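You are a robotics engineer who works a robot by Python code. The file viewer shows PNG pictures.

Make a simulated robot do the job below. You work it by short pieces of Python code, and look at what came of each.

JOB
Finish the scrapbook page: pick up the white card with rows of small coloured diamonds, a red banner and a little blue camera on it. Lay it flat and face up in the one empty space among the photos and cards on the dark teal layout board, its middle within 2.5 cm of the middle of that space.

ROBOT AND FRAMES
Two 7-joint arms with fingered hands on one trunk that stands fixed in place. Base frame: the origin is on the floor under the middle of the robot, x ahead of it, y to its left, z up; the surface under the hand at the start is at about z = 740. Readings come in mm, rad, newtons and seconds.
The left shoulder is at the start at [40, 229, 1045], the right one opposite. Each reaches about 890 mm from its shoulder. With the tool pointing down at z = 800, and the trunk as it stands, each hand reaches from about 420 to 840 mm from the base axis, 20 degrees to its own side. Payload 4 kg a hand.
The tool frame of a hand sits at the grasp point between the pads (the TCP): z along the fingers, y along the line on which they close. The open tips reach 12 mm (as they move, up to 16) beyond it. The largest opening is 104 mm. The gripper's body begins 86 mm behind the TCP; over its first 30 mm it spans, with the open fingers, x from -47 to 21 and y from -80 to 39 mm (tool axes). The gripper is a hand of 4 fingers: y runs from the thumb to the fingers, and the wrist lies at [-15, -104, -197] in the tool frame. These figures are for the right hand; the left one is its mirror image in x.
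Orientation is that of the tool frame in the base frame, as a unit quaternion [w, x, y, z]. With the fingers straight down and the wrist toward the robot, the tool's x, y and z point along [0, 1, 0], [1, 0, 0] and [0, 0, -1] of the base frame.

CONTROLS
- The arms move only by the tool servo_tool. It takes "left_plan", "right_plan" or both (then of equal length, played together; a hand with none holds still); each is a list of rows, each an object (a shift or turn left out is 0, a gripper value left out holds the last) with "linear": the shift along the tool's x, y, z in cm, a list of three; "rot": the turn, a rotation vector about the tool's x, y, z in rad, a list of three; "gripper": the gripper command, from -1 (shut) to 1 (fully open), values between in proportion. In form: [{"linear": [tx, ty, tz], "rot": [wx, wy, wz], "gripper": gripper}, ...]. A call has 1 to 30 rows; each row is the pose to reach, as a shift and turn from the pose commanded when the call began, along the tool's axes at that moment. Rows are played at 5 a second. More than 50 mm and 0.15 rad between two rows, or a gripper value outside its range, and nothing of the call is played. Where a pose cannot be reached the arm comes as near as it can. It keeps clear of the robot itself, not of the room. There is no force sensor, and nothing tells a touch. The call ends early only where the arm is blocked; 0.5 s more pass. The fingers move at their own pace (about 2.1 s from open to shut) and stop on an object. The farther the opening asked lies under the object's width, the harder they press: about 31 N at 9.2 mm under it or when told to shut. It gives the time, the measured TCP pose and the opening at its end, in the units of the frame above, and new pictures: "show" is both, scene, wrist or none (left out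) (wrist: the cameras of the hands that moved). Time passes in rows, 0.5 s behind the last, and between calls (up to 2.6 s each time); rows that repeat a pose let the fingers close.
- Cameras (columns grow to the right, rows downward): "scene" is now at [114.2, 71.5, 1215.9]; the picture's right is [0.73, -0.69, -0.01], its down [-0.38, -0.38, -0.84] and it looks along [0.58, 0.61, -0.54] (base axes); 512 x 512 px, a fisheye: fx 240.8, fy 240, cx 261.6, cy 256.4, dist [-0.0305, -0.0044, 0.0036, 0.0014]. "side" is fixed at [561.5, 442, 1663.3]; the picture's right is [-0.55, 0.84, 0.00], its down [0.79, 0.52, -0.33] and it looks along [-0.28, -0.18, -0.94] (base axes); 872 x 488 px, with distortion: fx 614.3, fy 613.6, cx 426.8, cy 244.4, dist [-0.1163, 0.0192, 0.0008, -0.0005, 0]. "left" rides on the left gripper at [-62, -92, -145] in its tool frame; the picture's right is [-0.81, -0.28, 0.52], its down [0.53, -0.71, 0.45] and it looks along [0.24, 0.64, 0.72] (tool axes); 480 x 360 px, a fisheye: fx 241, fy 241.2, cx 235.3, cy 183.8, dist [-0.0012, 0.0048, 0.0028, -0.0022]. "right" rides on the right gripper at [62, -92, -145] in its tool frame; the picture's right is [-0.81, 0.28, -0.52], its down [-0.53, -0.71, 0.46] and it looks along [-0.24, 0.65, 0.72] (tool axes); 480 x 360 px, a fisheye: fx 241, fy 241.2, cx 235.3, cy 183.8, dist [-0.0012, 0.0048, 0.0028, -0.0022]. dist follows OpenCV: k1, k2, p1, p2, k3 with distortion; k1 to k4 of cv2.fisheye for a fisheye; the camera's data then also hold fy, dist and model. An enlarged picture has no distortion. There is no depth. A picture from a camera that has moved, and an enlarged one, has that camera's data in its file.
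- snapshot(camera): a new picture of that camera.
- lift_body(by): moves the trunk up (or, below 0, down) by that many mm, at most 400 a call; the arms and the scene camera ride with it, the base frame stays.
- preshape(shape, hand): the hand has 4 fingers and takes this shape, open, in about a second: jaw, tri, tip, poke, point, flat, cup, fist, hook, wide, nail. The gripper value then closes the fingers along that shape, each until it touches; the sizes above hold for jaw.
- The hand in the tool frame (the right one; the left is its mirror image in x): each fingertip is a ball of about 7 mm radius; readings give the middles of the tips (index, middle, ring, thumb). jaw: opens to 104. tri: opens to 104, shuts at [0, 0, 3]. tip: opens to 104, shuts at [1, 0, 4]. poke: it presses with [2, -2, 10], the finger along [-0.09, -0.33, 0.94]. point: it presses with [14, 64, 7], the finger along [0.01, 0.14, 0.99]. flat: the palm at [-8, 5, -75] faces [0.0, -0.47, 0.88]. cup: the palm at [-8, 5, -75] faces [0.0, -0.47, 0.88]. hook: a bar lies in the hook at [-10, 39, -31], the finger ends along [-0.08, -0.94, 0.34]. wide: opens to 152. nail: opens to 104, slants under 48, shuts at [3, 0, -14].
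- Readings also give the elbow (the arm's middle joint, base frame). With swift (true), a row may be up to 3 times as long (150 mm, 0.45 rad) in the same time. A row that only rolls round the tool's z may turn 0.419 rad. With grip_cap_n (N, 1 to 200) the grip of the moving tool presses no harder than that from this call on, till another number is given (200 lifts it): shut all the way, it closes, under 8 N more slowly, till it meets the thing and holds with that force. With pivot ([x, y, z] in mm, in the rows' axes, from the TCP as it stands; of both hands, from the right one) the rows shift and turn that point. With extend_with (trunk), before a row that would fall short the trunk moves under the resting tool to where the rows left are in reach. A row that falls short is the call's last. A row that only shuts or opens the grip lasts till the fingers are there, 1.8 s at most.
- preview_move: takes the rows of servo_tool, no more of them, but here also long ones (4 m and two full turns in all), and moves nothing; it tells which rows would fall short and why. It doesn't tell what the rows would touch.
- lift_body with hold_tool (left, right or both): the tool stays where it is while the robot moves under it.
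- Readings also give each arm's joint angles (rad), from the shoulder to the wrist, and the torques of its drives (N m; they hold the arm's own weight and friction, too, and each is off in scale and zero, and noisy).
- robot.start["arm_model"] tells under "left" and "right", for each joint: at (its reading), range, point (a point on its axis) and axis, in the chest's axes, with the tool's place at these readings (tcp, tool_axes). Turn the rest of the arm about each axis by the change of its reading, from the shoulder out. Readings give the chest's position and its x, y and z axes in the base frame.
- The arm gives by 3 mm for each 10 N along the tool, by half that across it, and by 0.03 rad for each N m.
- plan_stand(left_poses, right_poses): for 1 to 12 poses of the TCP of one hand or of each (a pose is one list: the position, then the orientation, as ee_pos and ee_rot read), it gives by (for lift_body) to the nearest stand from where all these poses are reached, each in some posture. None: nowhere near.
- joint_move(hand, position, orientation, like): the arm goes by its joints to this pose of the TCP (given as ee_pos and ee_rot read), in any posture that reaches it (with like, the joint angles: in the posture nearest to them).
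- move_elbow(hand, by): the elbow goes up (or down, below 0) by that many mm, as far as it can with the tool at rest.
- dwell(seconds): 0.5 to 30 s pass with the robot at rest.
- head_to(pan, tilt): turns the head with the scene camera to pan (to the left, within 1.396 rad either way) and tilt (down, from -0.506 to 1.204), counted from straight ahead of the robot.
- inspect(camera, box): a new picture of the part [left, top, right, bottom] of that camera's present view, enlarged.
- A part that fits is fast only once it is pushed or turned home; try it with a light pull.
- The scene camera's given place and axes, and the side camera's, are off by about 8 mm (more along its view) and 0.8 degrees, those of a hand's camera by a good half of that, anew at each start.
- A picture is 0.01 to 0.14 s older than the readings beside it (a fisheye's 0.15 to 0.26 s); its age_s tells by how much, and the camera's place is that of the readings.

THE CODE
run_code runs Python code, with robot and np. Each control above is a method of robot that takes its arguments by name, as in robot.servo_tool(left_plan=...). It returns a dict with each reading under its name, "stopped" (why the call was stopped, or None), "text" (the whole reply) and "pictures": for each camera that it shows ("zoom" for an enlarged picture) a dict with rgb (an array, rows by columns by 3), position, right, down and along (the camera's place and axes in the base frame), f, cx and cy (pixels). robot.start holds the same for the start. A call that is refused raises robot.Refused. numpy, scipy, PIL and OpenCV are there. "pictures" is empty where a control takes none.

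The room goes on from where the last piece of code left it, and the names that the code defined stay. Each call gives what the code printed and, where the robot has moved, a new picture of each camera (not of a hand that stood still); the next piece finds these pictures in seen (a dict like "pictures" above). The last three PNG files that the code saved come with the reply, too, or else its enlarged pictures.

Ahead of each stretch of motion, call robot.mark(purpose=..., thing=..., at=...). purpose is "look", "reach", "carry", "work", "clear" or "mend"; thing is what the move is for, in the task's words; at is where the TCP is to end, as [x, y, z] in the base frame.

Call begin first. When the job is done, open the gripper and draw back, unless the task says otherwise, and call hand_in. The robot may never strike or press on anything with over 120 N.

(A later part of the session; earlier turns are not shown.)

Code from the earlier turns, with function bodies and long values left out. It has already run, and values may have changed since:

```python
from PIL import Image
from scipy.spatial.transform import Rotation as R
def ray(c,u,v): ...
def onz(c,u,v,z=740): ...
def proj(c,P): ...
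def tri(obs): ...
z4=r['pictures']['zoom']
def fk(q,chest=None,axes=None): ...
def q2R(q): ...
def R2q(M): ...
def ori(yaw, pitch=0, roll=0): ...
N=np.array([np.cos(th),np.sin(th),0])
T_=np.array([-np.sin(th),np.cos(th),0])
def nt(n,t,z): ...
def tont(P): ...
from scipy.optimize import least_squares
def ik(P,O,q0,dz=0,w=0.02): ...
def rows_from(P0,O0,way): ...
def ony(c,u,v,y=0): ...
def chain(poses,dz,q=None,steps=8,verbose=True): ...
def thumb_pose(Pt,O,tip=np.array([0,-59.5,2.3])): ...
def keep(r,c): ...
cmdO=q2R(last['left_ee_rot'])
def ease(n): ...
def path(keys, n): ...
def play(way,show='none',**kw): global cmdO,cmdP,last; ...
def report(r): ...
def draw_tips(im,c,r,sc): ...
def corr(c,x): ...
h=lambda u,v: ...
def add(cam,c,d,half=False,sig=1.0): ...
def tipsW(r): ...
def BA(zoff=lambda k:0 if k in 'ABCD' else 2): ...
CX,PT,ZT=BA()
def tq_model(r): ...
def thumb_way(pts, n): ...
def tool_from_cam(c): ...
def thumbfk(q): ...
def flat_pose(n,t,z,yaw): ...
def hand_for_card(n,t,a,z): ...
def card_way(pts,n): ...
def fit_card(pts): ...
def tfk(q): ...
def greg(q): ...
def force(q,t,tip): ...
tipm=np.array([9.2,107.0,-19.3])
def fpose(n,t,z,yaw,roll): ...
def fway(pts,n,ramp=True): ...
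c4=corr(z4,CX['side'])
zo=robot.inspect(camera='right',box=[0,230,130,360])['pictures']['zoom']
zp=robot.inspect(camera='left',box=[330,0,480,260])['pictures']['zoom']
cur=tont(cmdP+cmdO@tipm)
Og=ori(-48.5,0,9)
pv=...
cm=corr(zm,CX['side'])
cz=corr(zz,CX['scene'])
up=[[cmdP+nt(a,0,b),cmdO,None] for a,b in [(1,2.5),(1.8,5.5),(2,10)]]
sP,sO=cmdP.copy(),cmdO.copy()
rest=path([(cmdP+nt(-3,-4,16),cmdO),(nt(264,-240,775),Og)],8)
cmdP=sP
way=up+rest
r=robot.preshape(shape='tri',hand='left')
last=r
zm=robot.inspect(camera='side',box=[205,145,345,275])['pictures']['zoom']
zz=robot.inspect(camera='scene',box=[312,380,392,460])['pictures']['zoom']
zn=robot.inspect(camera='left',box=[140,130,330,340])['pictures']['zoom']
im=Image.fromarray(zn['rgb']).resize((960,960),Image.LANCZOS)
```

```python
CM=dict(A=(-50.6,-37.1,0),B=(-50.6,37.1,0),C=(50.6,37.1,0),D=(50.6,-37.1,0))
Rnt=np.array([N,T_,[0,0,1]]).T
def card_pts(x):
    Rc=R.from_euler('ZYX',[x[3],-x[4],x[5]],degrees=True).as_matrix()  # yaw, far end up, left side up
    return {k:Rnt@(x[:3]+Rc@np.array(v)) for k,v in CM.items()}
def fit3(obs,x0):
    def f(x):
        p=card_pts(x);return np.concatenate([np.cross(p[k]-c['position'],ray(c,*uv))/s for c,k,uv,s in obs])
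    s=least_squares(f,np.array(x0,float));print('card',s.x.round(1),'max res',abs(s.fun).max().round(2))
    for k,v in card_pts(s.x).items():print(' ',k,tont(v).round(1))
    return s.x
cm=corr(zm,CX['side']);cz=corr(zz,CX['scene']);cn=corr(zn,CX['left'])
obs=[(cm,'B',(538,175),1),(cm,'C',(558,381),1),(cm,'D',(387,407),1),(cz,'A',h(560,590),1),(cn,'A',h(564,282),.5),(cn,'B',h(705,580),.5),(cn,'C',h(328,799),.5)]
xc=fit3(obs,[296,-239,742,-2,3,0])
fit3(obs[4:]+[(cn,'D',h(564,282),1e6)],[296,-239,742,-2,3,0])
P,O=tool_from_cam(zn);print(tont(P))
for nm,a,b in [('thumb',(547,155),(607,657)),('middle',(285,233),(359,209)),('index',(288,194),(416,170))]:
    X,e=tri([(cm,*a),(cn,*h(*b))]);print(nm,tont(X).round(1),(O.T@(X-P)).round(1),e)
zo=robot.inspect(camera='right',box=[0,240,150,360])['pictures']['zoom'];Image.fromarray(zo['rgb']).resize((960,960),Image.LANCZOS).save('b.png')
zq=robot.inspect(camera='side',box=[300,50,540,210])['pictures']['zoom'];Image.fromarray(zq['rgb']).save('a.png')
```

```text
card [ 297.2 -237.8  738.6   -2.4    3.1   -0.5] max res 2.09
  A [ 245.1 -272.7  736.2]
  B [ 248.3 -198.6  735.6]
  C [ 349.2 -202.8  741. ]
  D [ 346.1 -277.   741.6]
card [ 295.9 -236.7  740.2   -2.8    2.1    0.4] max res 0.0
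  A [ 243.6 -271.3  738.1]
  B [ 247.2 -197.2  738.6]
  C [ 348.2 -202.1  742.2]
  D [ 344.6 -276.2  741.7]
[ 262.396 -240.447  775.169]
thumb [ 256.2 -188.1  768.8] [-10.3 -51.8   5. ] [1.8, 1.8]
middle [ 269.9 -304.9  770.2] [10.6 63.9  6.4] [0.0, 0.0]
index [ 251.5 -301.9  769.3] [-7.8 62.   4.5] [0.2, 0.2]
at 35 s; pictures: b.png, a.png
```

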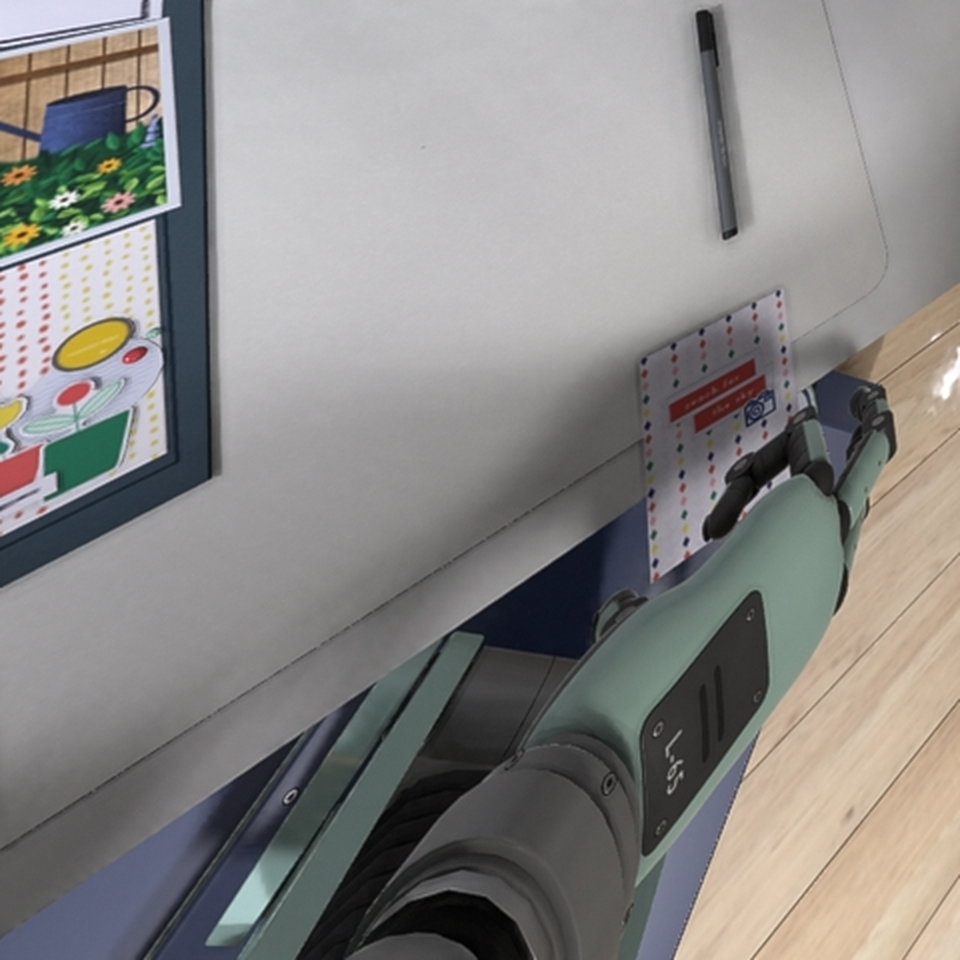

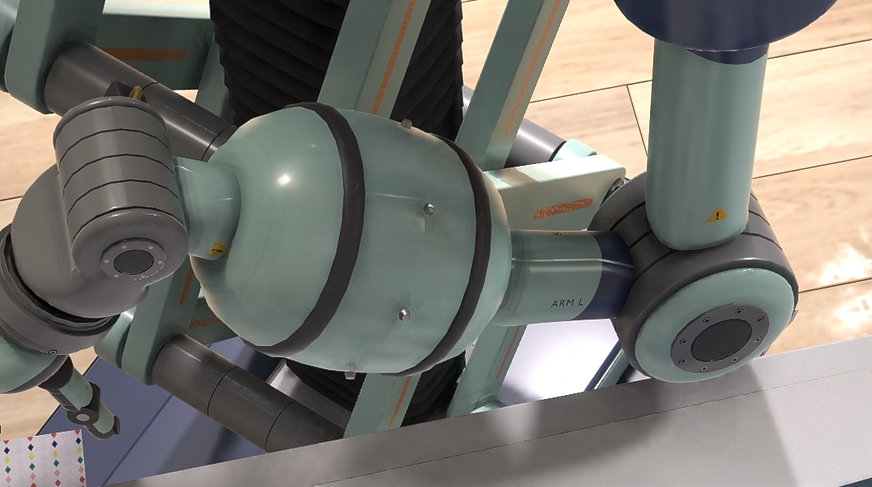

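```python
Og=ori(-47.5,0,6.5)
Pg=nt(267,-233.5,740.2)
robot.mark(purpose='reach',thing='white card: its overhanging end',at=[float(x) for x in Pg])
r=robot.move_elbow(hand='left',by=30);last=r;report(r)
way=path([(nt(266.5,-234,756),Og),(Pg,Og)],7)
for i,w in enumerate(way): w[2]=1-0.2*(i+1)/len(way)
r=play(way)
def looks():
    global zm,zn,zo
    zm=robot.inspect(camera='side',box=[215,155,335,265])['pictures']['zoom'];im=Image.fromarray(zm['rgb']);draw_tips(im,corr(zm,CX['side']),last,1);im.save('b.png')
    zn=robot.inspect(camera='left',box=[160,135,320,315])['pictures']['zoom'];im=Image.fromarray(zn['rgb']).resize((960,960),Image.LANCZOS);draw_tips(im,corr(zn,CX['left']),last,2);im.save('c.png')
looks()
```

```text
stopped None t 36.2 P [356.8  17.2 773.7] nt [ 264.5 -240.1  773.7] err [ 0.4  0.2 -1.3] roterr [0.004 0.002 0.   ] w 99.5
 tips [[-9.4, 58.9, 2.1], [9.2, 58.9, 4.0], [25.0, -7.3, -55.0], [0.0, -58.4, 2.6]]
 tips nt [[251.9, -298.4, 769.9], [270.6, -299.5, 770.9], [280.9, -234.1, 832.0], [268.4, -181.9, 771.4]]
 q [0.239, 0.4, -0.901, 2.321, 0.187, -1.499, 0.182] tq [7.26, -0.84, 3.41, 6.27, -0.16, 0.62, -0.11] elbow [134.8, 341.7, 842.7] chest [16.3, 0.6, 1153.7]
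stopped None t 38.1 P [354.7  24.6 739.1] nt [ 268.2 -233.4  739.1] err [ 0.8  0.9 -1.1] roterr [ 0.004 -0.001  0.001] w 94.1
 tips [[-8.3, 51.6, 5.2], [8.9, 52.3, 4.5], [24.7, -7.4, -56.0], [-0.2, -50.8, 3.6]]
 tips nt [[258.4, -284.6, 732.9], [275.3, -286.1, 735.6], [286.5, -226.9, 797.6], [270.6, -182.7, 735.6]]
 q [0.171, 0.442, -0.88, 2.26, 0.194, -1.368, 0.183] tq [6.57, 0.76, 2.99, 6.51, -0.16, 0.53, -0.08] elbow [114.7, 356.1, 839.3] chest [16.1, 0.4, 1153.7]
at 38 s; pictures: scene, left, side, b.png, c.png
```

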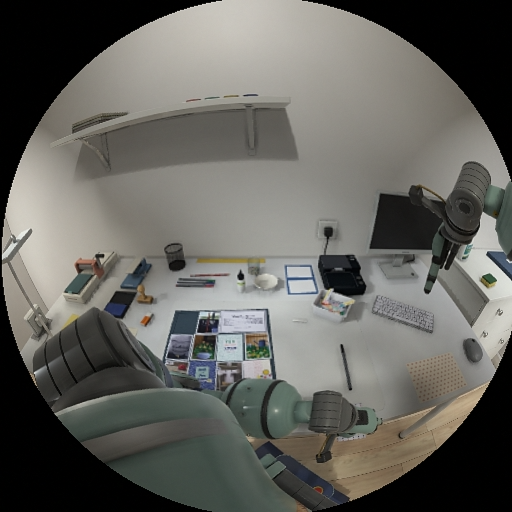

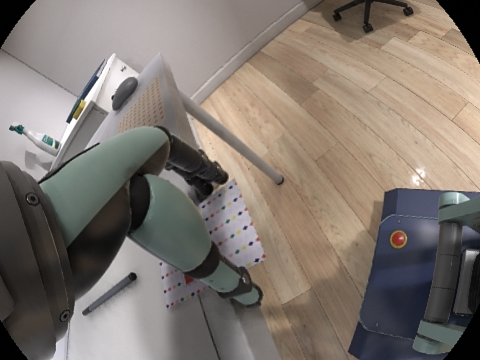

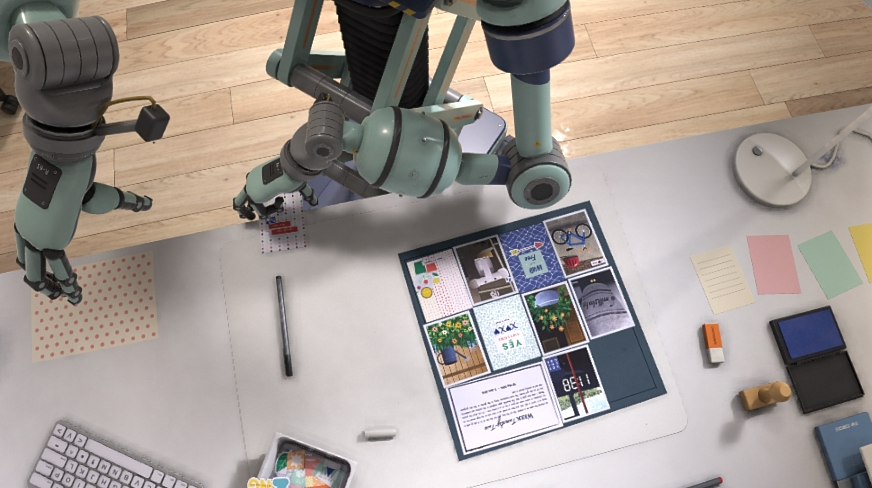

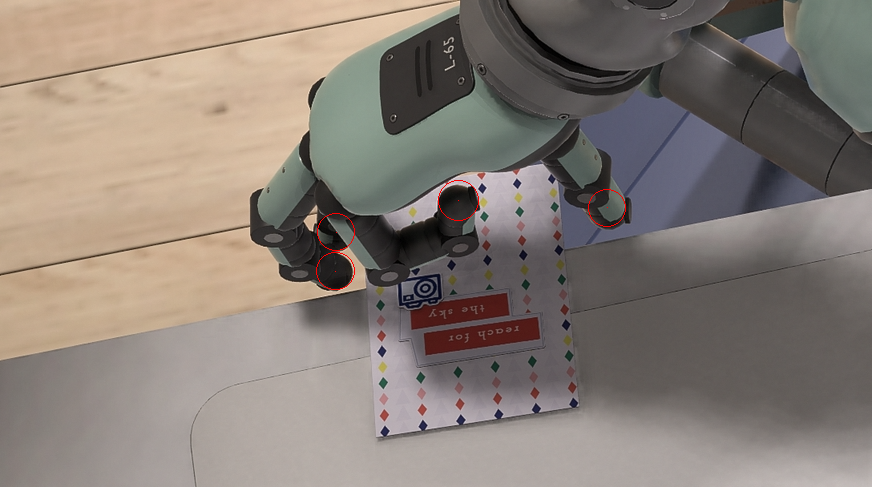

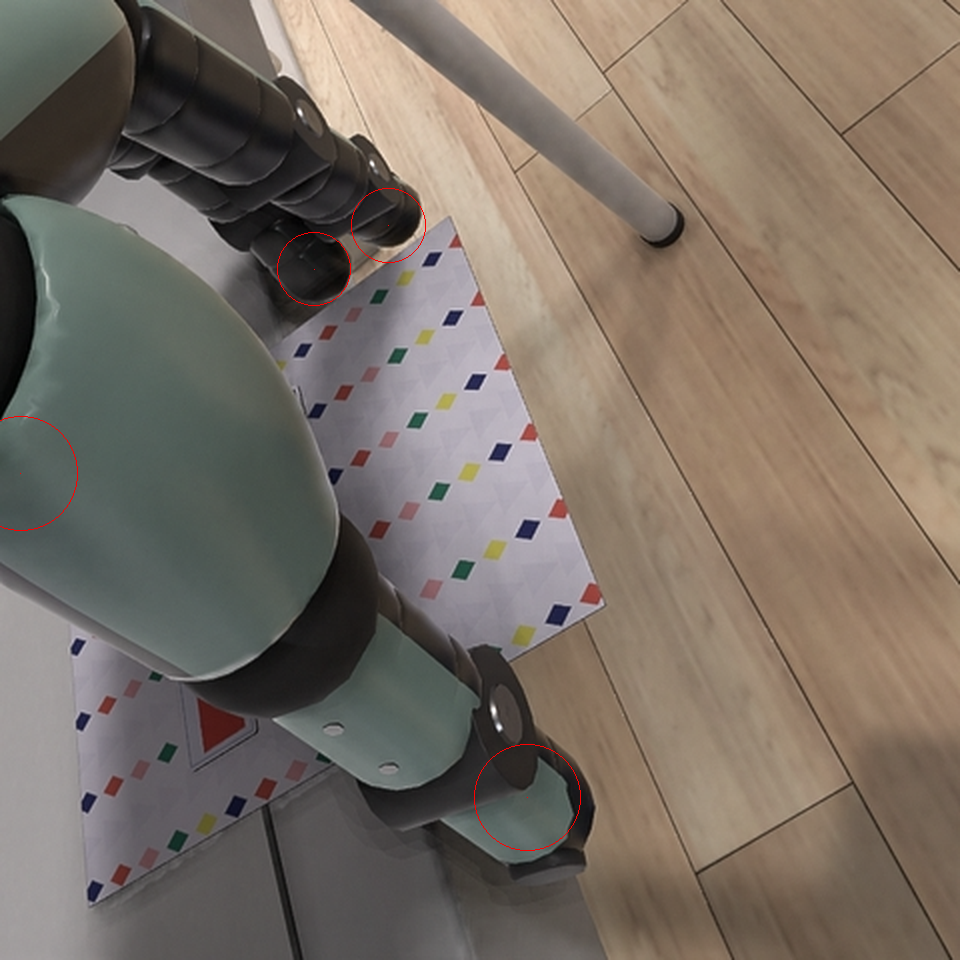

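```python
cm=corr(zm,CX['side']);cn=corr(zn,CX['left'])
xc=fit3([(cm,'C',(579,406),1),(cm,'D',(376,436),1),(cn,'A',h(451,215),.5),(cn,'B',h(606,605),.5),(cn,'C',h(90,907),.5)],xc)
Pg=nt(266.6,-235.8,740.2)
robot.mark(purpose='reach',thing='white card: grip its side edges',at=[float(x) for x in Pg])
gs=[0.72,0.64,0.56,0.48,0.40,0.32,0.24,0.2,0.2,0.2]
way=[[cmdP+(Pg-cmdP)*min(1,(i+1)/2),Og,g] for i,g in enumerate(gs)]
r=play(way,grip_cap_n=4)
looks()
```

```text
card [ 297.  -237.3  739.3   -2.9    2.3   -0.1] max res 0.7
  A [ 244.6 -271.8  737.3]
  B [ 248.4 -197.7  737.2]
  C [ 349.3 -202.9  741.3]
  D [ 345.6 -277.   741.4]
stopped None t 41.6 P [355.8  22.5 740. ] nt [ 267.5 -235.7  740. ] err [ 0.5  0.7 -0.2] roterr [0.003 0.001 0.001] w 62.2
 tips [[-9.2, 41.0, 4.2], [8.3, 36.1, 4.4], [25.4, -5.8, -59.5], [0.7, -39.4, 3.1]]
 tips nt [[257.1, -276.3, 734.7], [274.7, -272.1, 736.5], [286.1, -230.8, 802.0], [270.2, -196.4, 737.1]]
 q [0.175, 0.435, -0.883, 2.255, 0.19, -1.368, 0.183] tq [6.98, 0.18, 3.08, 6.49, -0.17, 0.59, -0.11] elbow [115.4, 350.9, 838.7] chest [16.1, 0.5, 1153.7]
at 42 s; pictures: scene, left, side, b.png, c.png
```

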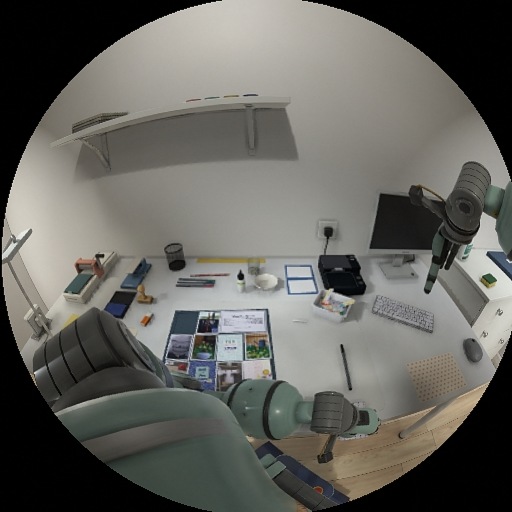

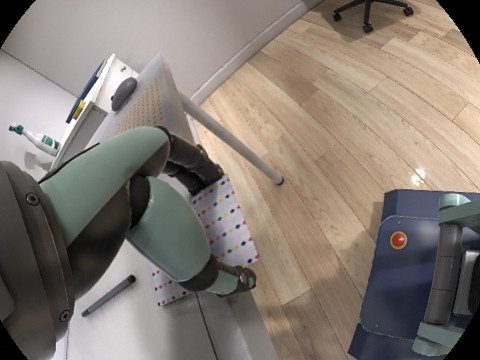

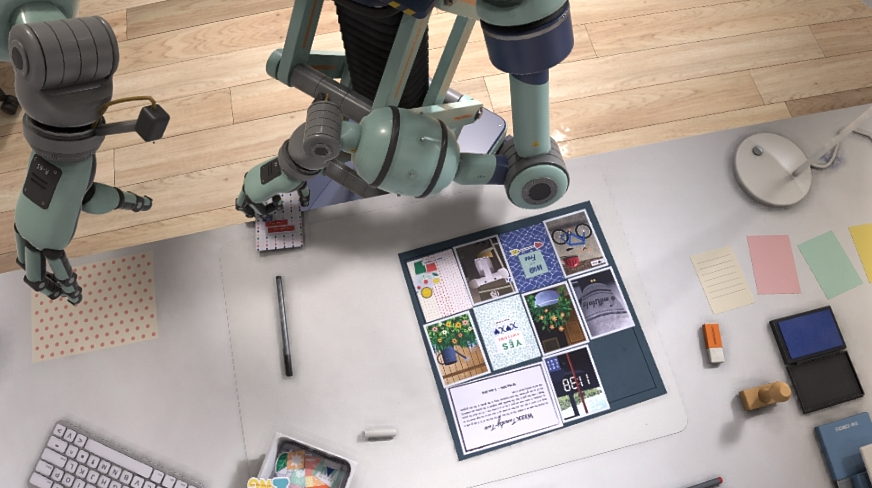

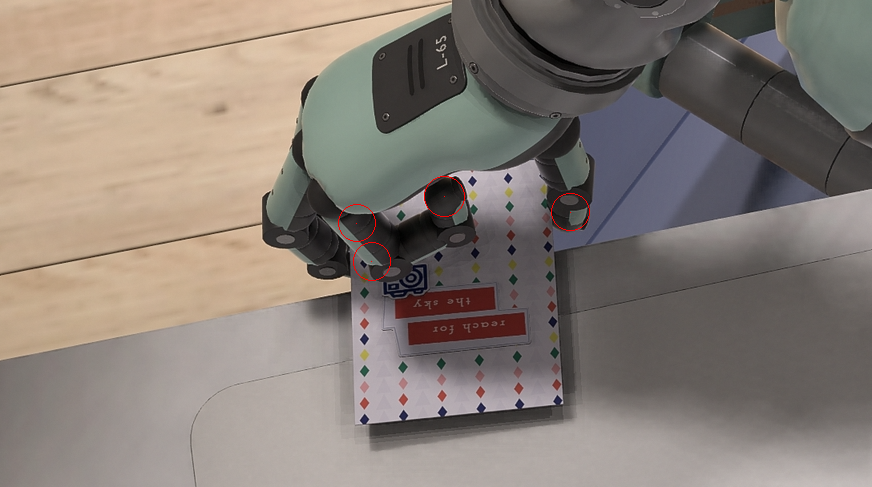

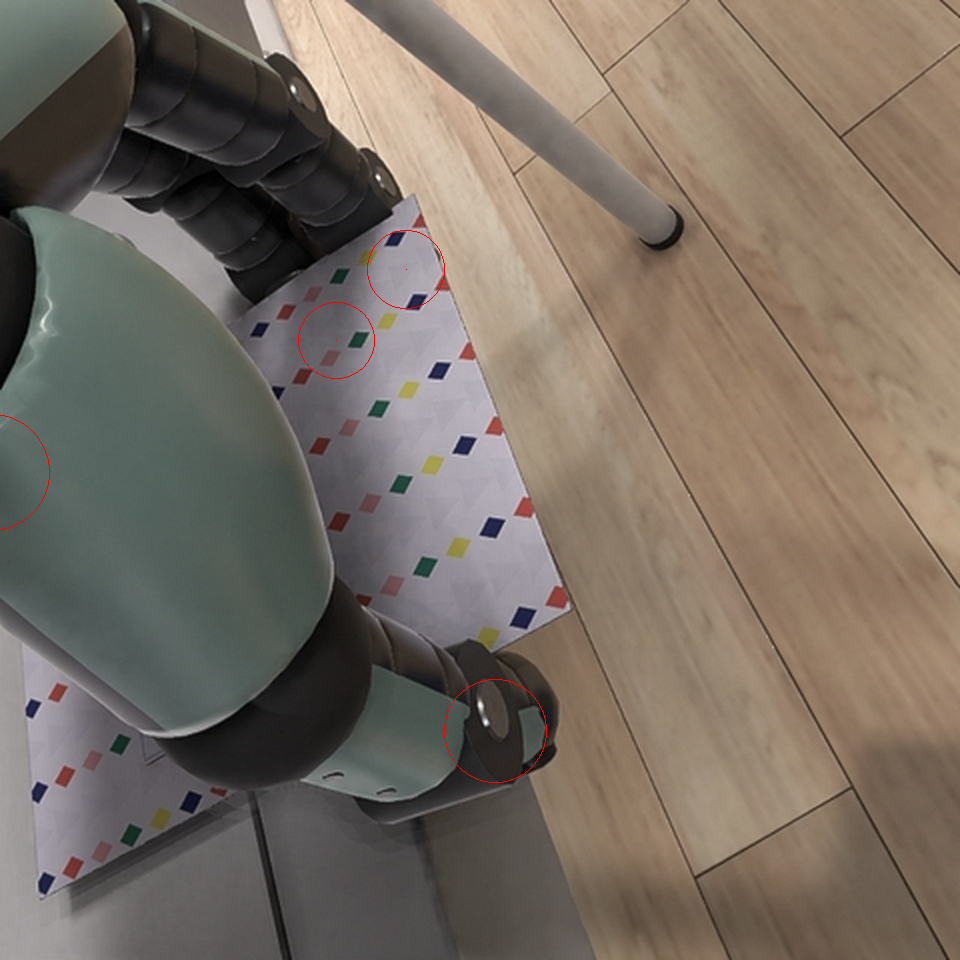

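```python
cm=corr(zm,CX['side']);cn=corr(zn,CX['left'])
xc2=fit3([(cm,'C',(563,404),1),(cm,'D',(355,424),1),(cn,'A',h(414,193),.5),(cn,'B',h(572,609),.5),(cn,'C',h(41,899),.5)],xc)
P,O=tool_from_cam(zn)
for k,v in card_pts(xc2).items():print(k,(O.T@(v-P)).round(1))
z_a=robot.inspect(camera='left',box=[165,140,235,210])['pictures']['zoom'];Image.fromarray(z_a['rgb']).resize((960,960),Image.LANCZOS).save('a.png')
z_b=robot.inspect(camera='side',box=[228,175,318,245])['pictures']['zoom'];Image.fromarray(z_b['rgb']).resize((1744,974),Image.LANCZOS).save('b.png')
z_c=robot.inspect(camera='left',box=[205,245,275,315])['pictures']['zoom'];Image.fromarray(z_c['rgb']).resize((960,960),Image.LANCZOS).save('c.png')
```

```text
card [ 296.8 -241.8  749.4   -4.     3.    -3.2] max res 1.02
  A [ 243.7 -275.2  748.8]
  B [ 249.  -201.4  744.7]
  C [ 349.9 -208.4  749.9]
  D [ 344.5 -282.3  754. ]
A [-19.7  38.1  -9.9]
B [-17.9 -35.9  -5.5]
C [ 83.1 -33.1   1. ]
D [81.3 41.  -3.4]
at 42 s; pictures: a.png, b.png, c.png
```

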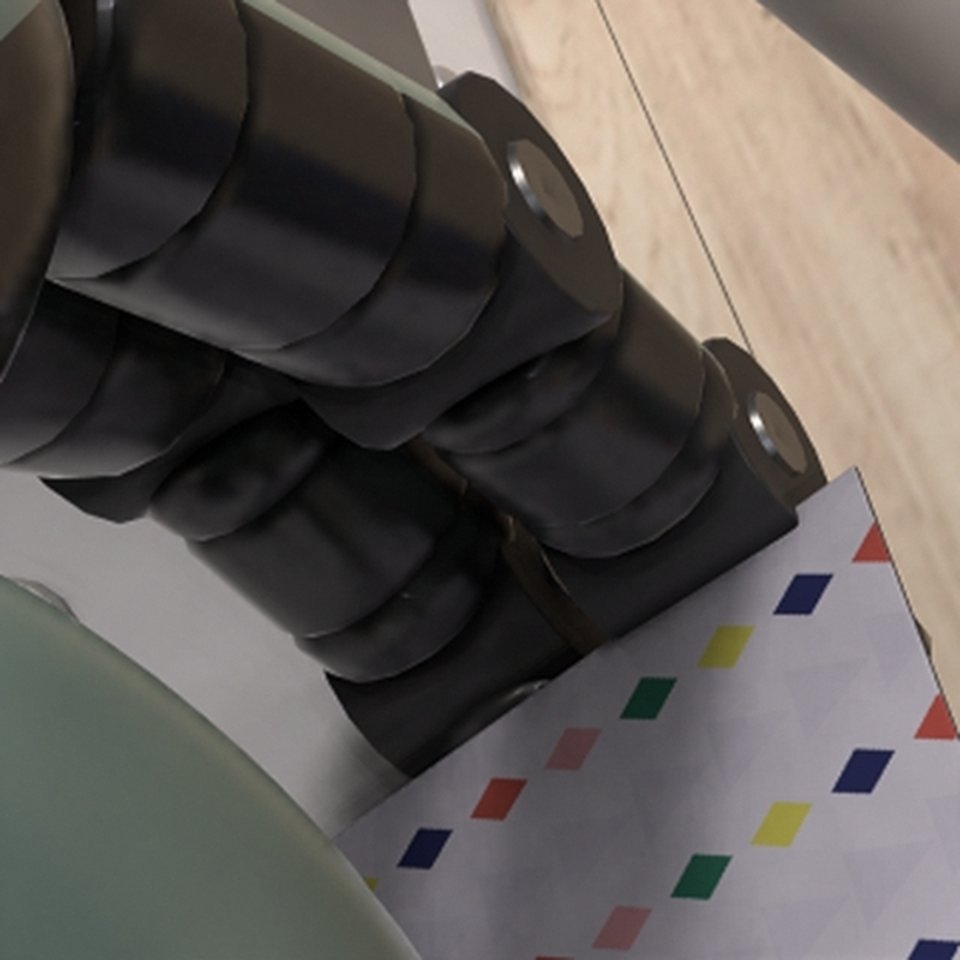

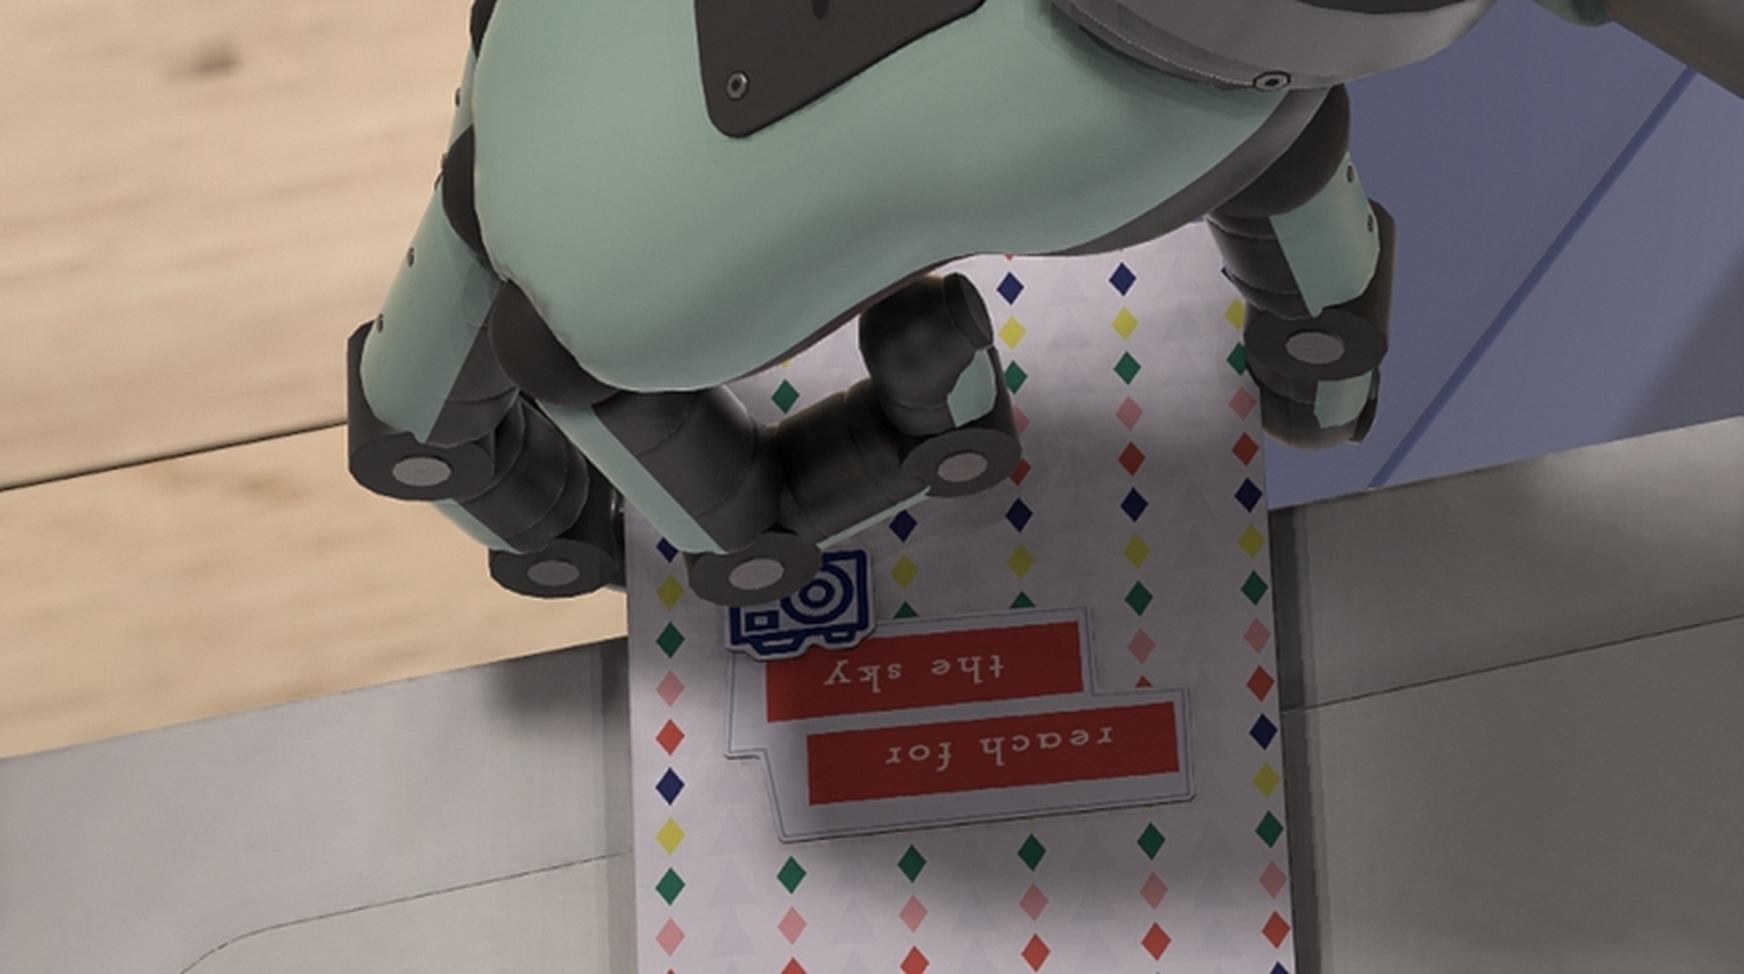

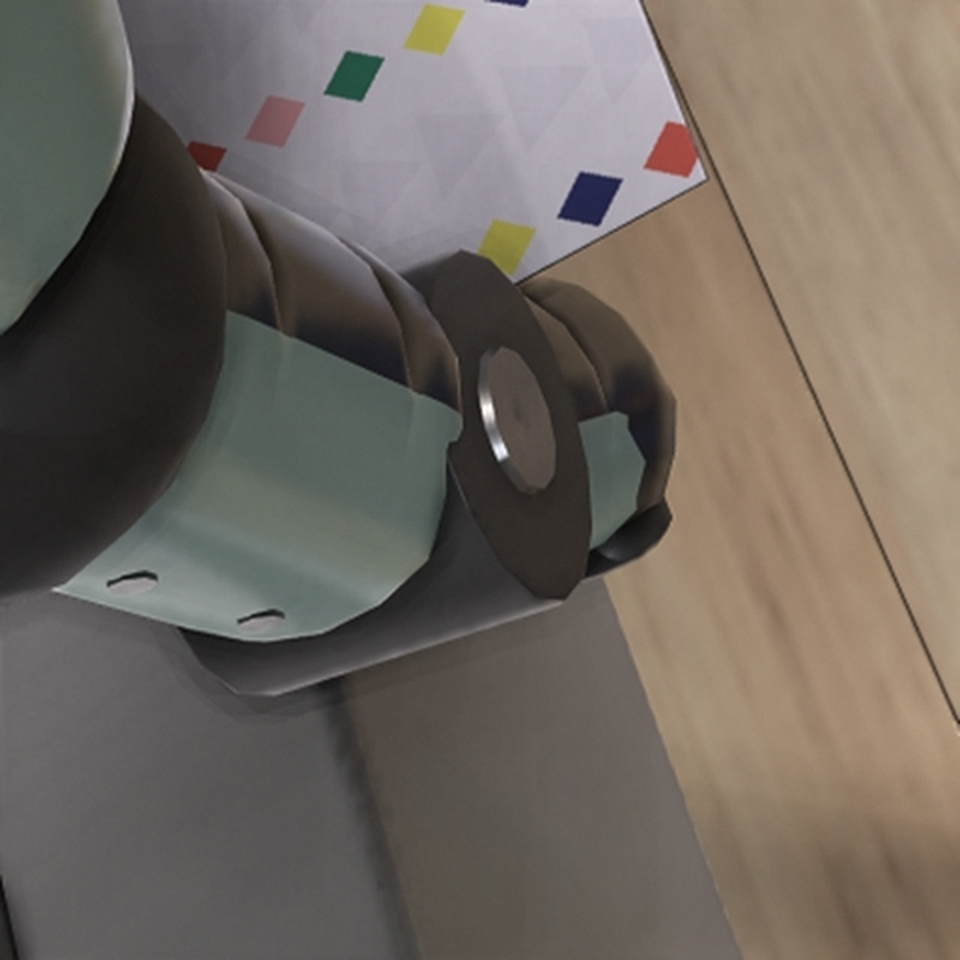

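```python
z_s=robot.inspect(camera='side',box=[520,255,690,435])['pictures']['zoom'];Image.fromarray(z_s['rgb']).resize((1744,974),Image.LANCZOS).save('a.png')
robot.mark(purpose='carry',thing='white card',at=[float(x) for x in nt(605,235,757)])
way=path([(cmdP+nt(0,0,17),Og),(cmdP+nt(22,12,30),Og),(cmdP+nt(62,50,36),Og)],10)
print([tont(w[0]).round() for w in way])
r=play(way)
zn2=robot.inspect(camera='left',box=[160,135,320,315])['pictures']['zoom'];Image.fromarray(zn2['rgb']).resize((960,960),Image.LANCZOS).save('c.png')
```

```text
[array([ 267., -236.,  746.]), array([ 267., -236.,  754.]), array([ 269., -235.,  762.]), array([ 281., -229.,  768.]), array([ 292., -221.,  771.]), array([ 301., -212.,  773.]), array([ 310., -204.,  775.]), array([ 318., -196.,  776.]), array([ 325., -190.,  776.]), array([ 329., -186.,  776.])]
stopped None t 44.0 P [364.3 101.  775. ] nt [ 329.  -186.2  775. ] err [ 0.6  0.  -1.2] roterr [ 0.002 -0.002  0.001] w 62.9
 tips [[-9.2, 41.0, 4.2], [9.2, 37.9, 5.0], [25.1, -7.4, -57.1], [-0.6, -40.1, 3.3]]
 tips nt [[318.6, -226.8, 769.8], [337.1, -224.5, 771.1], [347.6, -179.6, 834.6], [330.5, -146.1, 771.7]]
 q [0.159, 0.651, -0.702, 2.391, 0.419, -1.351, 0.147] tq [6.63, 4.08, 4.12, 5.87, -0.12, 0.65, -0.1] elbow [107.2, 424.3, 875.8] chest [16.0, 0.5, 1153.7]
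at 44 s; pictures: scene, left, side, a.png, c.png
```

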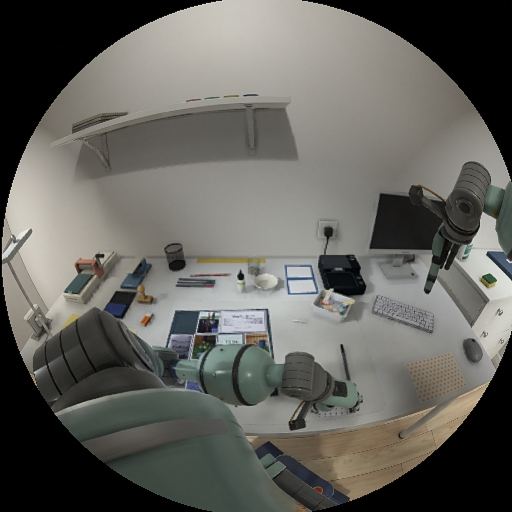

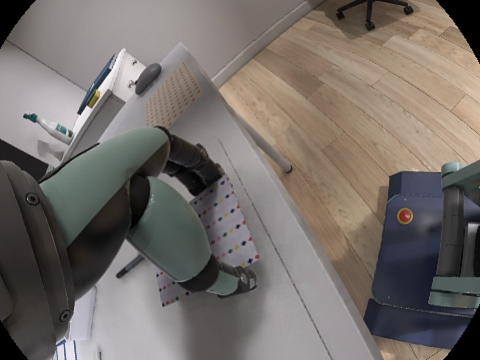

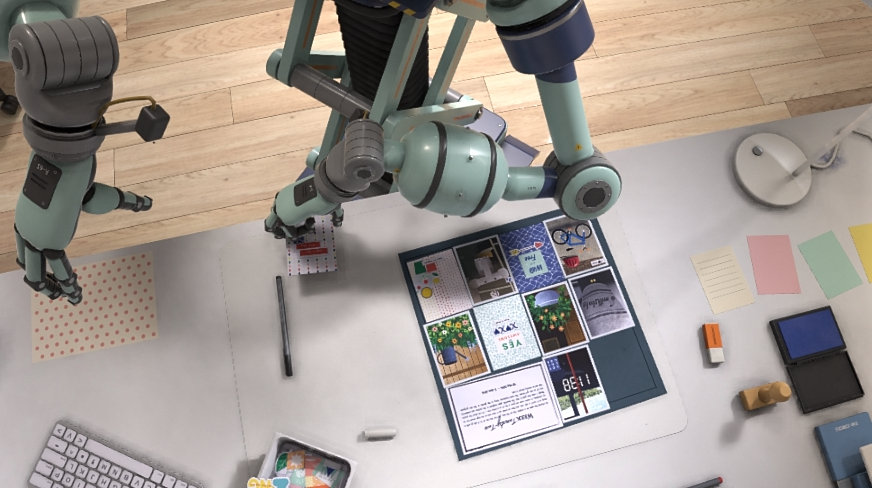

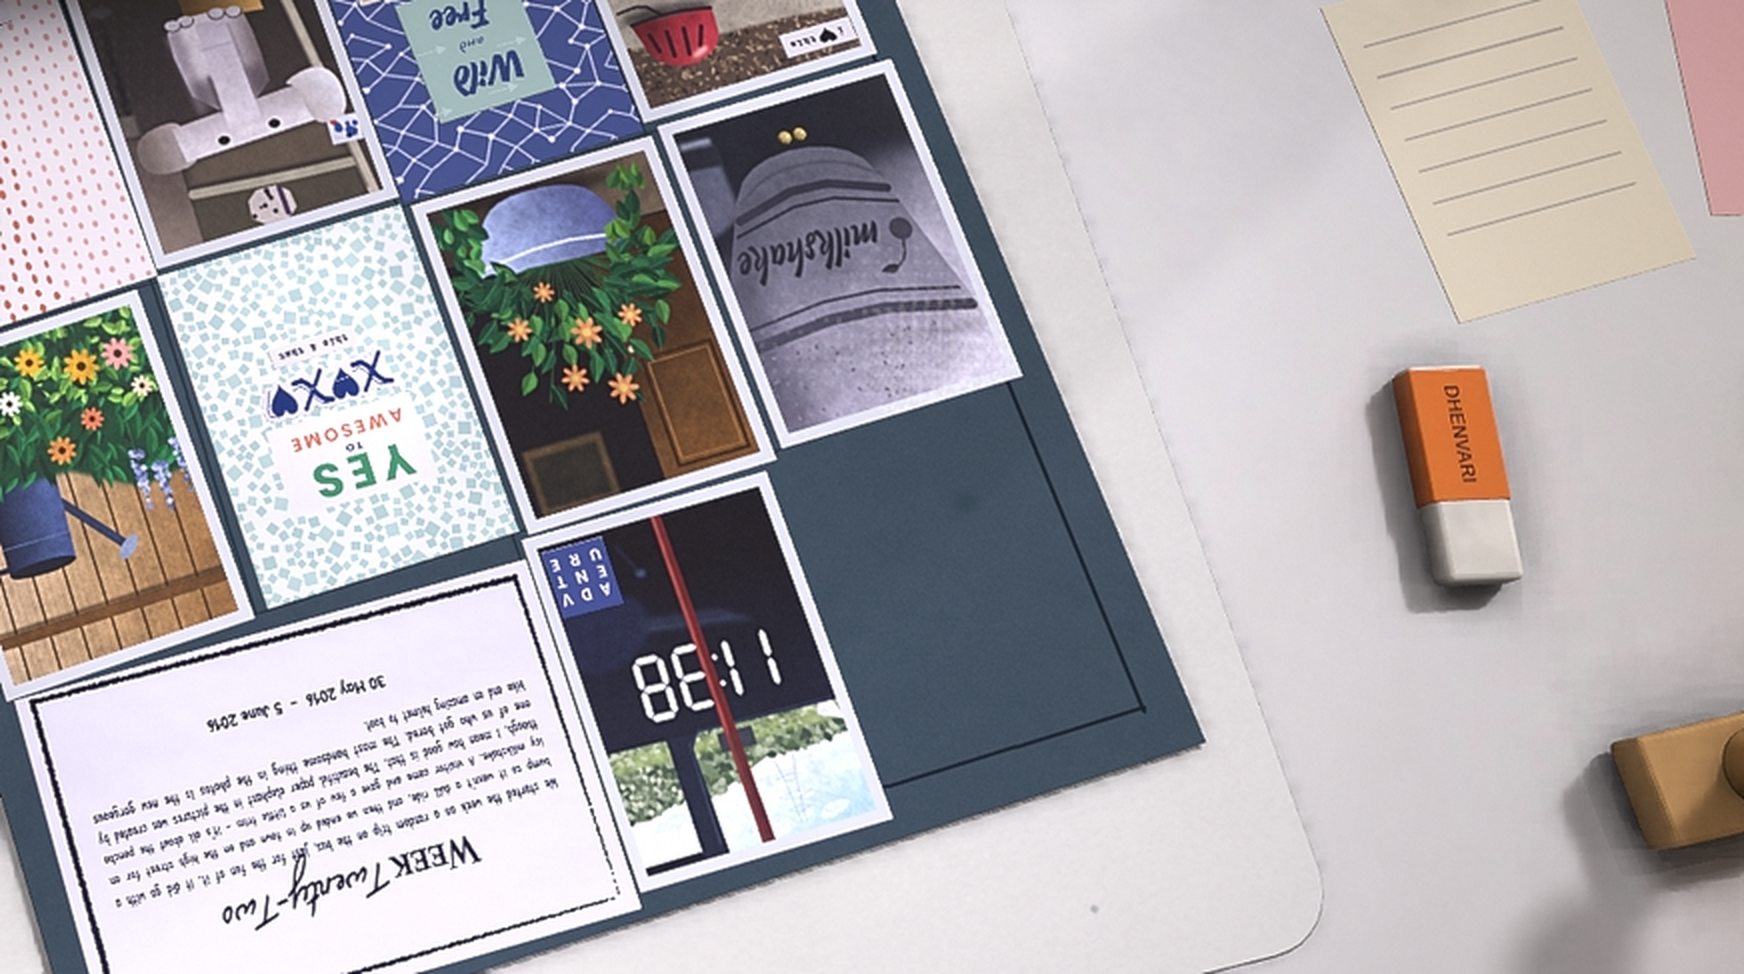

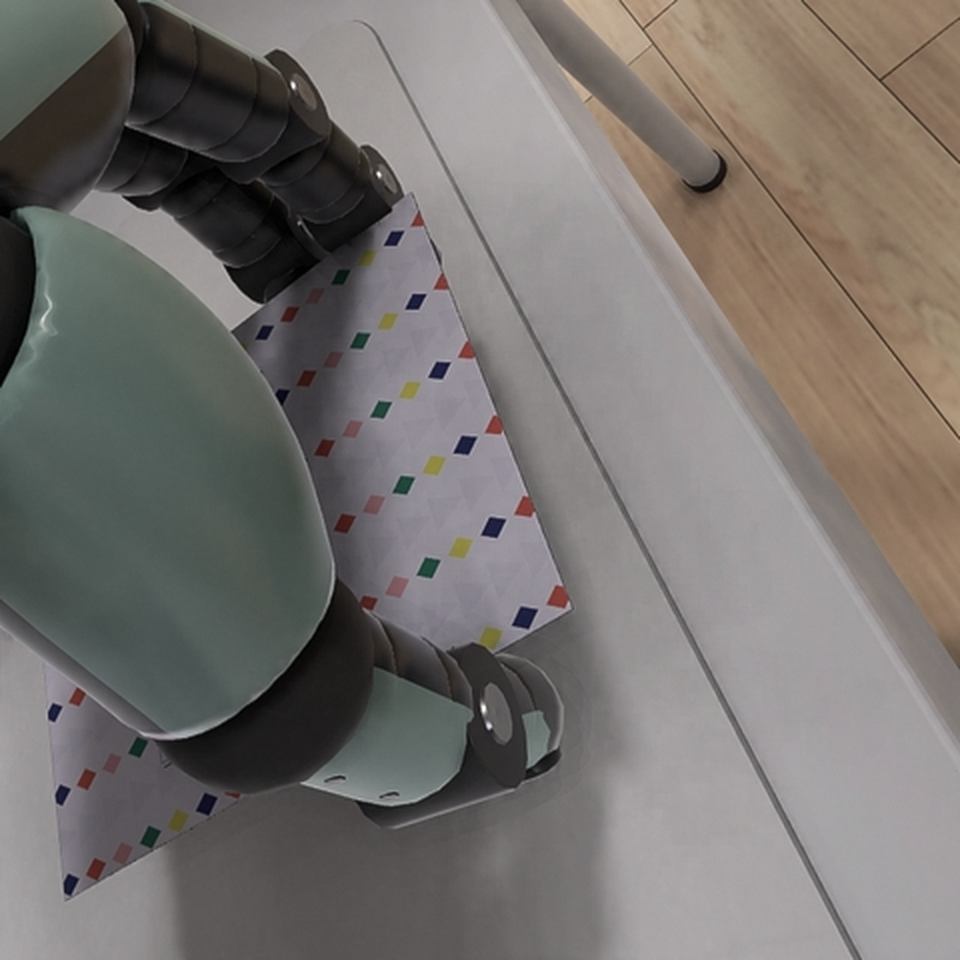

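```python
cs_=corr(z_s,CX['side'])
Q={'flower':[(411,204),(645,139),(775,455),(530,531)],'milk':[(659,127),(891,59),(1022,375),(783,447)],'clock':[(522,538),(766,472),(892,817),(640,893)],'line':[(1142,708),(885,787),(1010,382)],'board':[(1204,743)]}
QP={k:np.array([tont(onz(cs_,*h(*p),743.5)) for p in v]) for k,v in Q.items()}
for k,v in QP.items():print(k,v[:,:2].round(1).tolist(),v.mean(0).round(1))
print('grid centre',QP['clock'].mean(0)+QP['milk'].mean(0)-QP['flower'].mean(0))
zm=robot.inspect(camera='side',box=[260,190,360,290])['pictures']['zoom'];Image.fromarray(zm['rgb']).save('b.png')
cn=corr(zn2,CX['left'])
x3=fit3([(cn,'A',h(412,192),.5),(cn,'B',h(571,609),.5),(cn,'C',h(66,901),.5)],xc2+[62,50,36,0,0,0])
P,O=tool_from_cam(zn2)
for k,v in card_pts(x3).items():print(k,(O.T@(v-P)).round(1))
cn=corr(zn,CX['left'])
x3b=fit3([(cn,'A',h(414,193),.5),(cn,'B',h(572,609),.5),(cn,'C',h(41,899),.5)],xc2)
P,O=tool_from_cam(zn)
for k,v in card_pts(x3b).items():print(k,(O.T@(v-P)).round(1))
zn3=robot.inspect(camera='left',box=[160,135,320,315])['pictures']['zoom'];print(np.abs(zn3['rgb'].astype(int)-zn2['rgb']).mean())
```

```text
flower [[495.9, 111.6], [490.9, 184.9], [589.6, 195.1], [596.2, 120.2]] [543.2 153.  743.5]
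milk [[488.1, 190.1], [481.9, 264.2], [581.9, 272.1], [587.9, 198.0]] [535.  231.1 743.5]
clock [[597.7, 117.4], [593.8, 191.1], [693.1, 197.2], [698.3, 123.2]] [645.7 157.2 743.5]
line [[679.1, 274.8], [685.0, 197.8], [583.2, 268.0]] [649.1 246.9 743.5]
board [[691.8, 288.6]] [691.8 288.6 743.5]
grid centre [637.524 235.371 743.5  ]
card [ 358.6 -189.3  781.    -4.1   -0.2   -3. ] max res 0.0
  A [ 305.4 -222.6  783.1]
  B [ 310.7 -148.7  779.2]
  C [ 411.7 -156.   778.8]
  D [ 406.4 -229.9  782.7]
A [-20.1  37.5 -11.2]
B [-18.4 -36.6  -7.1]
C [ 82.1 -33.6   4.8]
D [80.4 40.5  0.7]
card [ 296.4 -241.7  749.8   -4.1    3.    -3.2] max res 0.0
  A [ 243.2 -275.   749.2]
  B [ 248.7 -201.1  745.1]
  C [ 349.5 -208.3  750.4]
  D [ 344.  -282.2  754.6]
A [-20.1  37.9 -10.3]
B [-18.1 -36.2  -5.9]
C [ 82.8 -33.1   0.4]
D [80.9 40.9 -4. ]
1.7123278356481482
at 44 s; pictures: b.png
```

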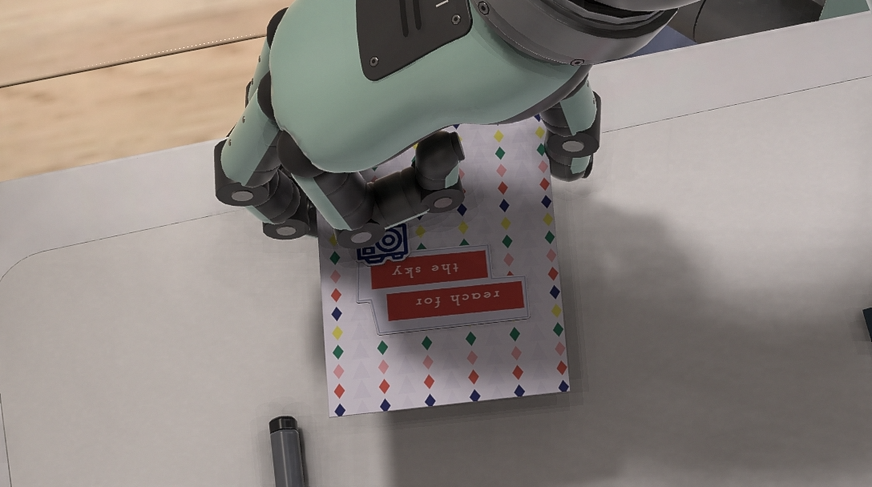

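```python
zl1=robot.inspect(camera='scene',box=[0,215,130,345])['pictures']['zoom'];Image.fromarray(zl1['rgb']).resize((1024,1024),Image.LANCZOS).save('a.png')
sd=corr(seen['side'],CX['side']);sc=corr(seen['scene'],CX['scene'])
print('lamp base',onz(sd,773,168,750),'stamp',onz(sd,765,395,770),'eraser',onz(sd,712,342,748))
for p in [(4,258),(28,232),(15,243),(37,320)]:
    w=ray(sc,*p);print(p,[ (sc['position']+w*s).round() for s in (500,650,800)])
Op=ori(-39.1,0,-8.5)
ct=np.array([31,2,-3.2])
Pp=nt(639,234.5,0)-Op@ct;Pp[2]=787
q=np.array(last['left_joint angles'])
way=path([((cmdP+Pp)/2+np.array([0,0,10]),ori(-43.3,0,1)),(Pp,Op)],22)
for w in way:q,e,pts=ik(w[0],w[1],q,109)
print('place',Pp,tont(Pp),'elbow',pts[3],'wrist',pts[5],q)
pv=robot.preview_move(left_plan=rows_from(cmdP,cmdO,way+[(Pp-[0,0,28],Op)]));print(pv['text'][:300])
```

```text
lamp base [-159.066  687.082  750.   ] stamp [215.845 815.59  770.   ] eraser [178.277 718.035 748.   ]
(4, 258) [array([ -79.,  515., 1208.]), array([-137.,  649., 1173.]), array([-195.,  783., 1138.])]
(28, 232) [array([ -16.,  541., 1224.]), array([ -55.,  683., 1194.]), array([ -94.,  824., 1163.])]
(15, 243) [array([ -48.,  530., 1219.]), array([ -97.,  668., 1188.]), array([-146.,  806., 1156.])]
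(37, 320) [array([ -63.,  472., 1088.]), array([-116.,  593., 1017.]), array([-169.,  714.,  946.])]
place [264.838 594.759 787.   ] [607.827 233.289 787.   ] elbow [ 134.69   547.747 1249.939] wrist [211.547 694.842 979.934] [-0.629  2.032 -0.784  1.493  0.595  0.909  0.796]
every row is in reach
left fingertips at the last pose, as now bent (base frame): [[292.0, 562.0, 755.0], [301.0, 577.0, 752.0], [281.0, 625.0, 810.0], [234.0, 619.0, 755.0]]
at 44 s; pictures: scene, side, a.png
```

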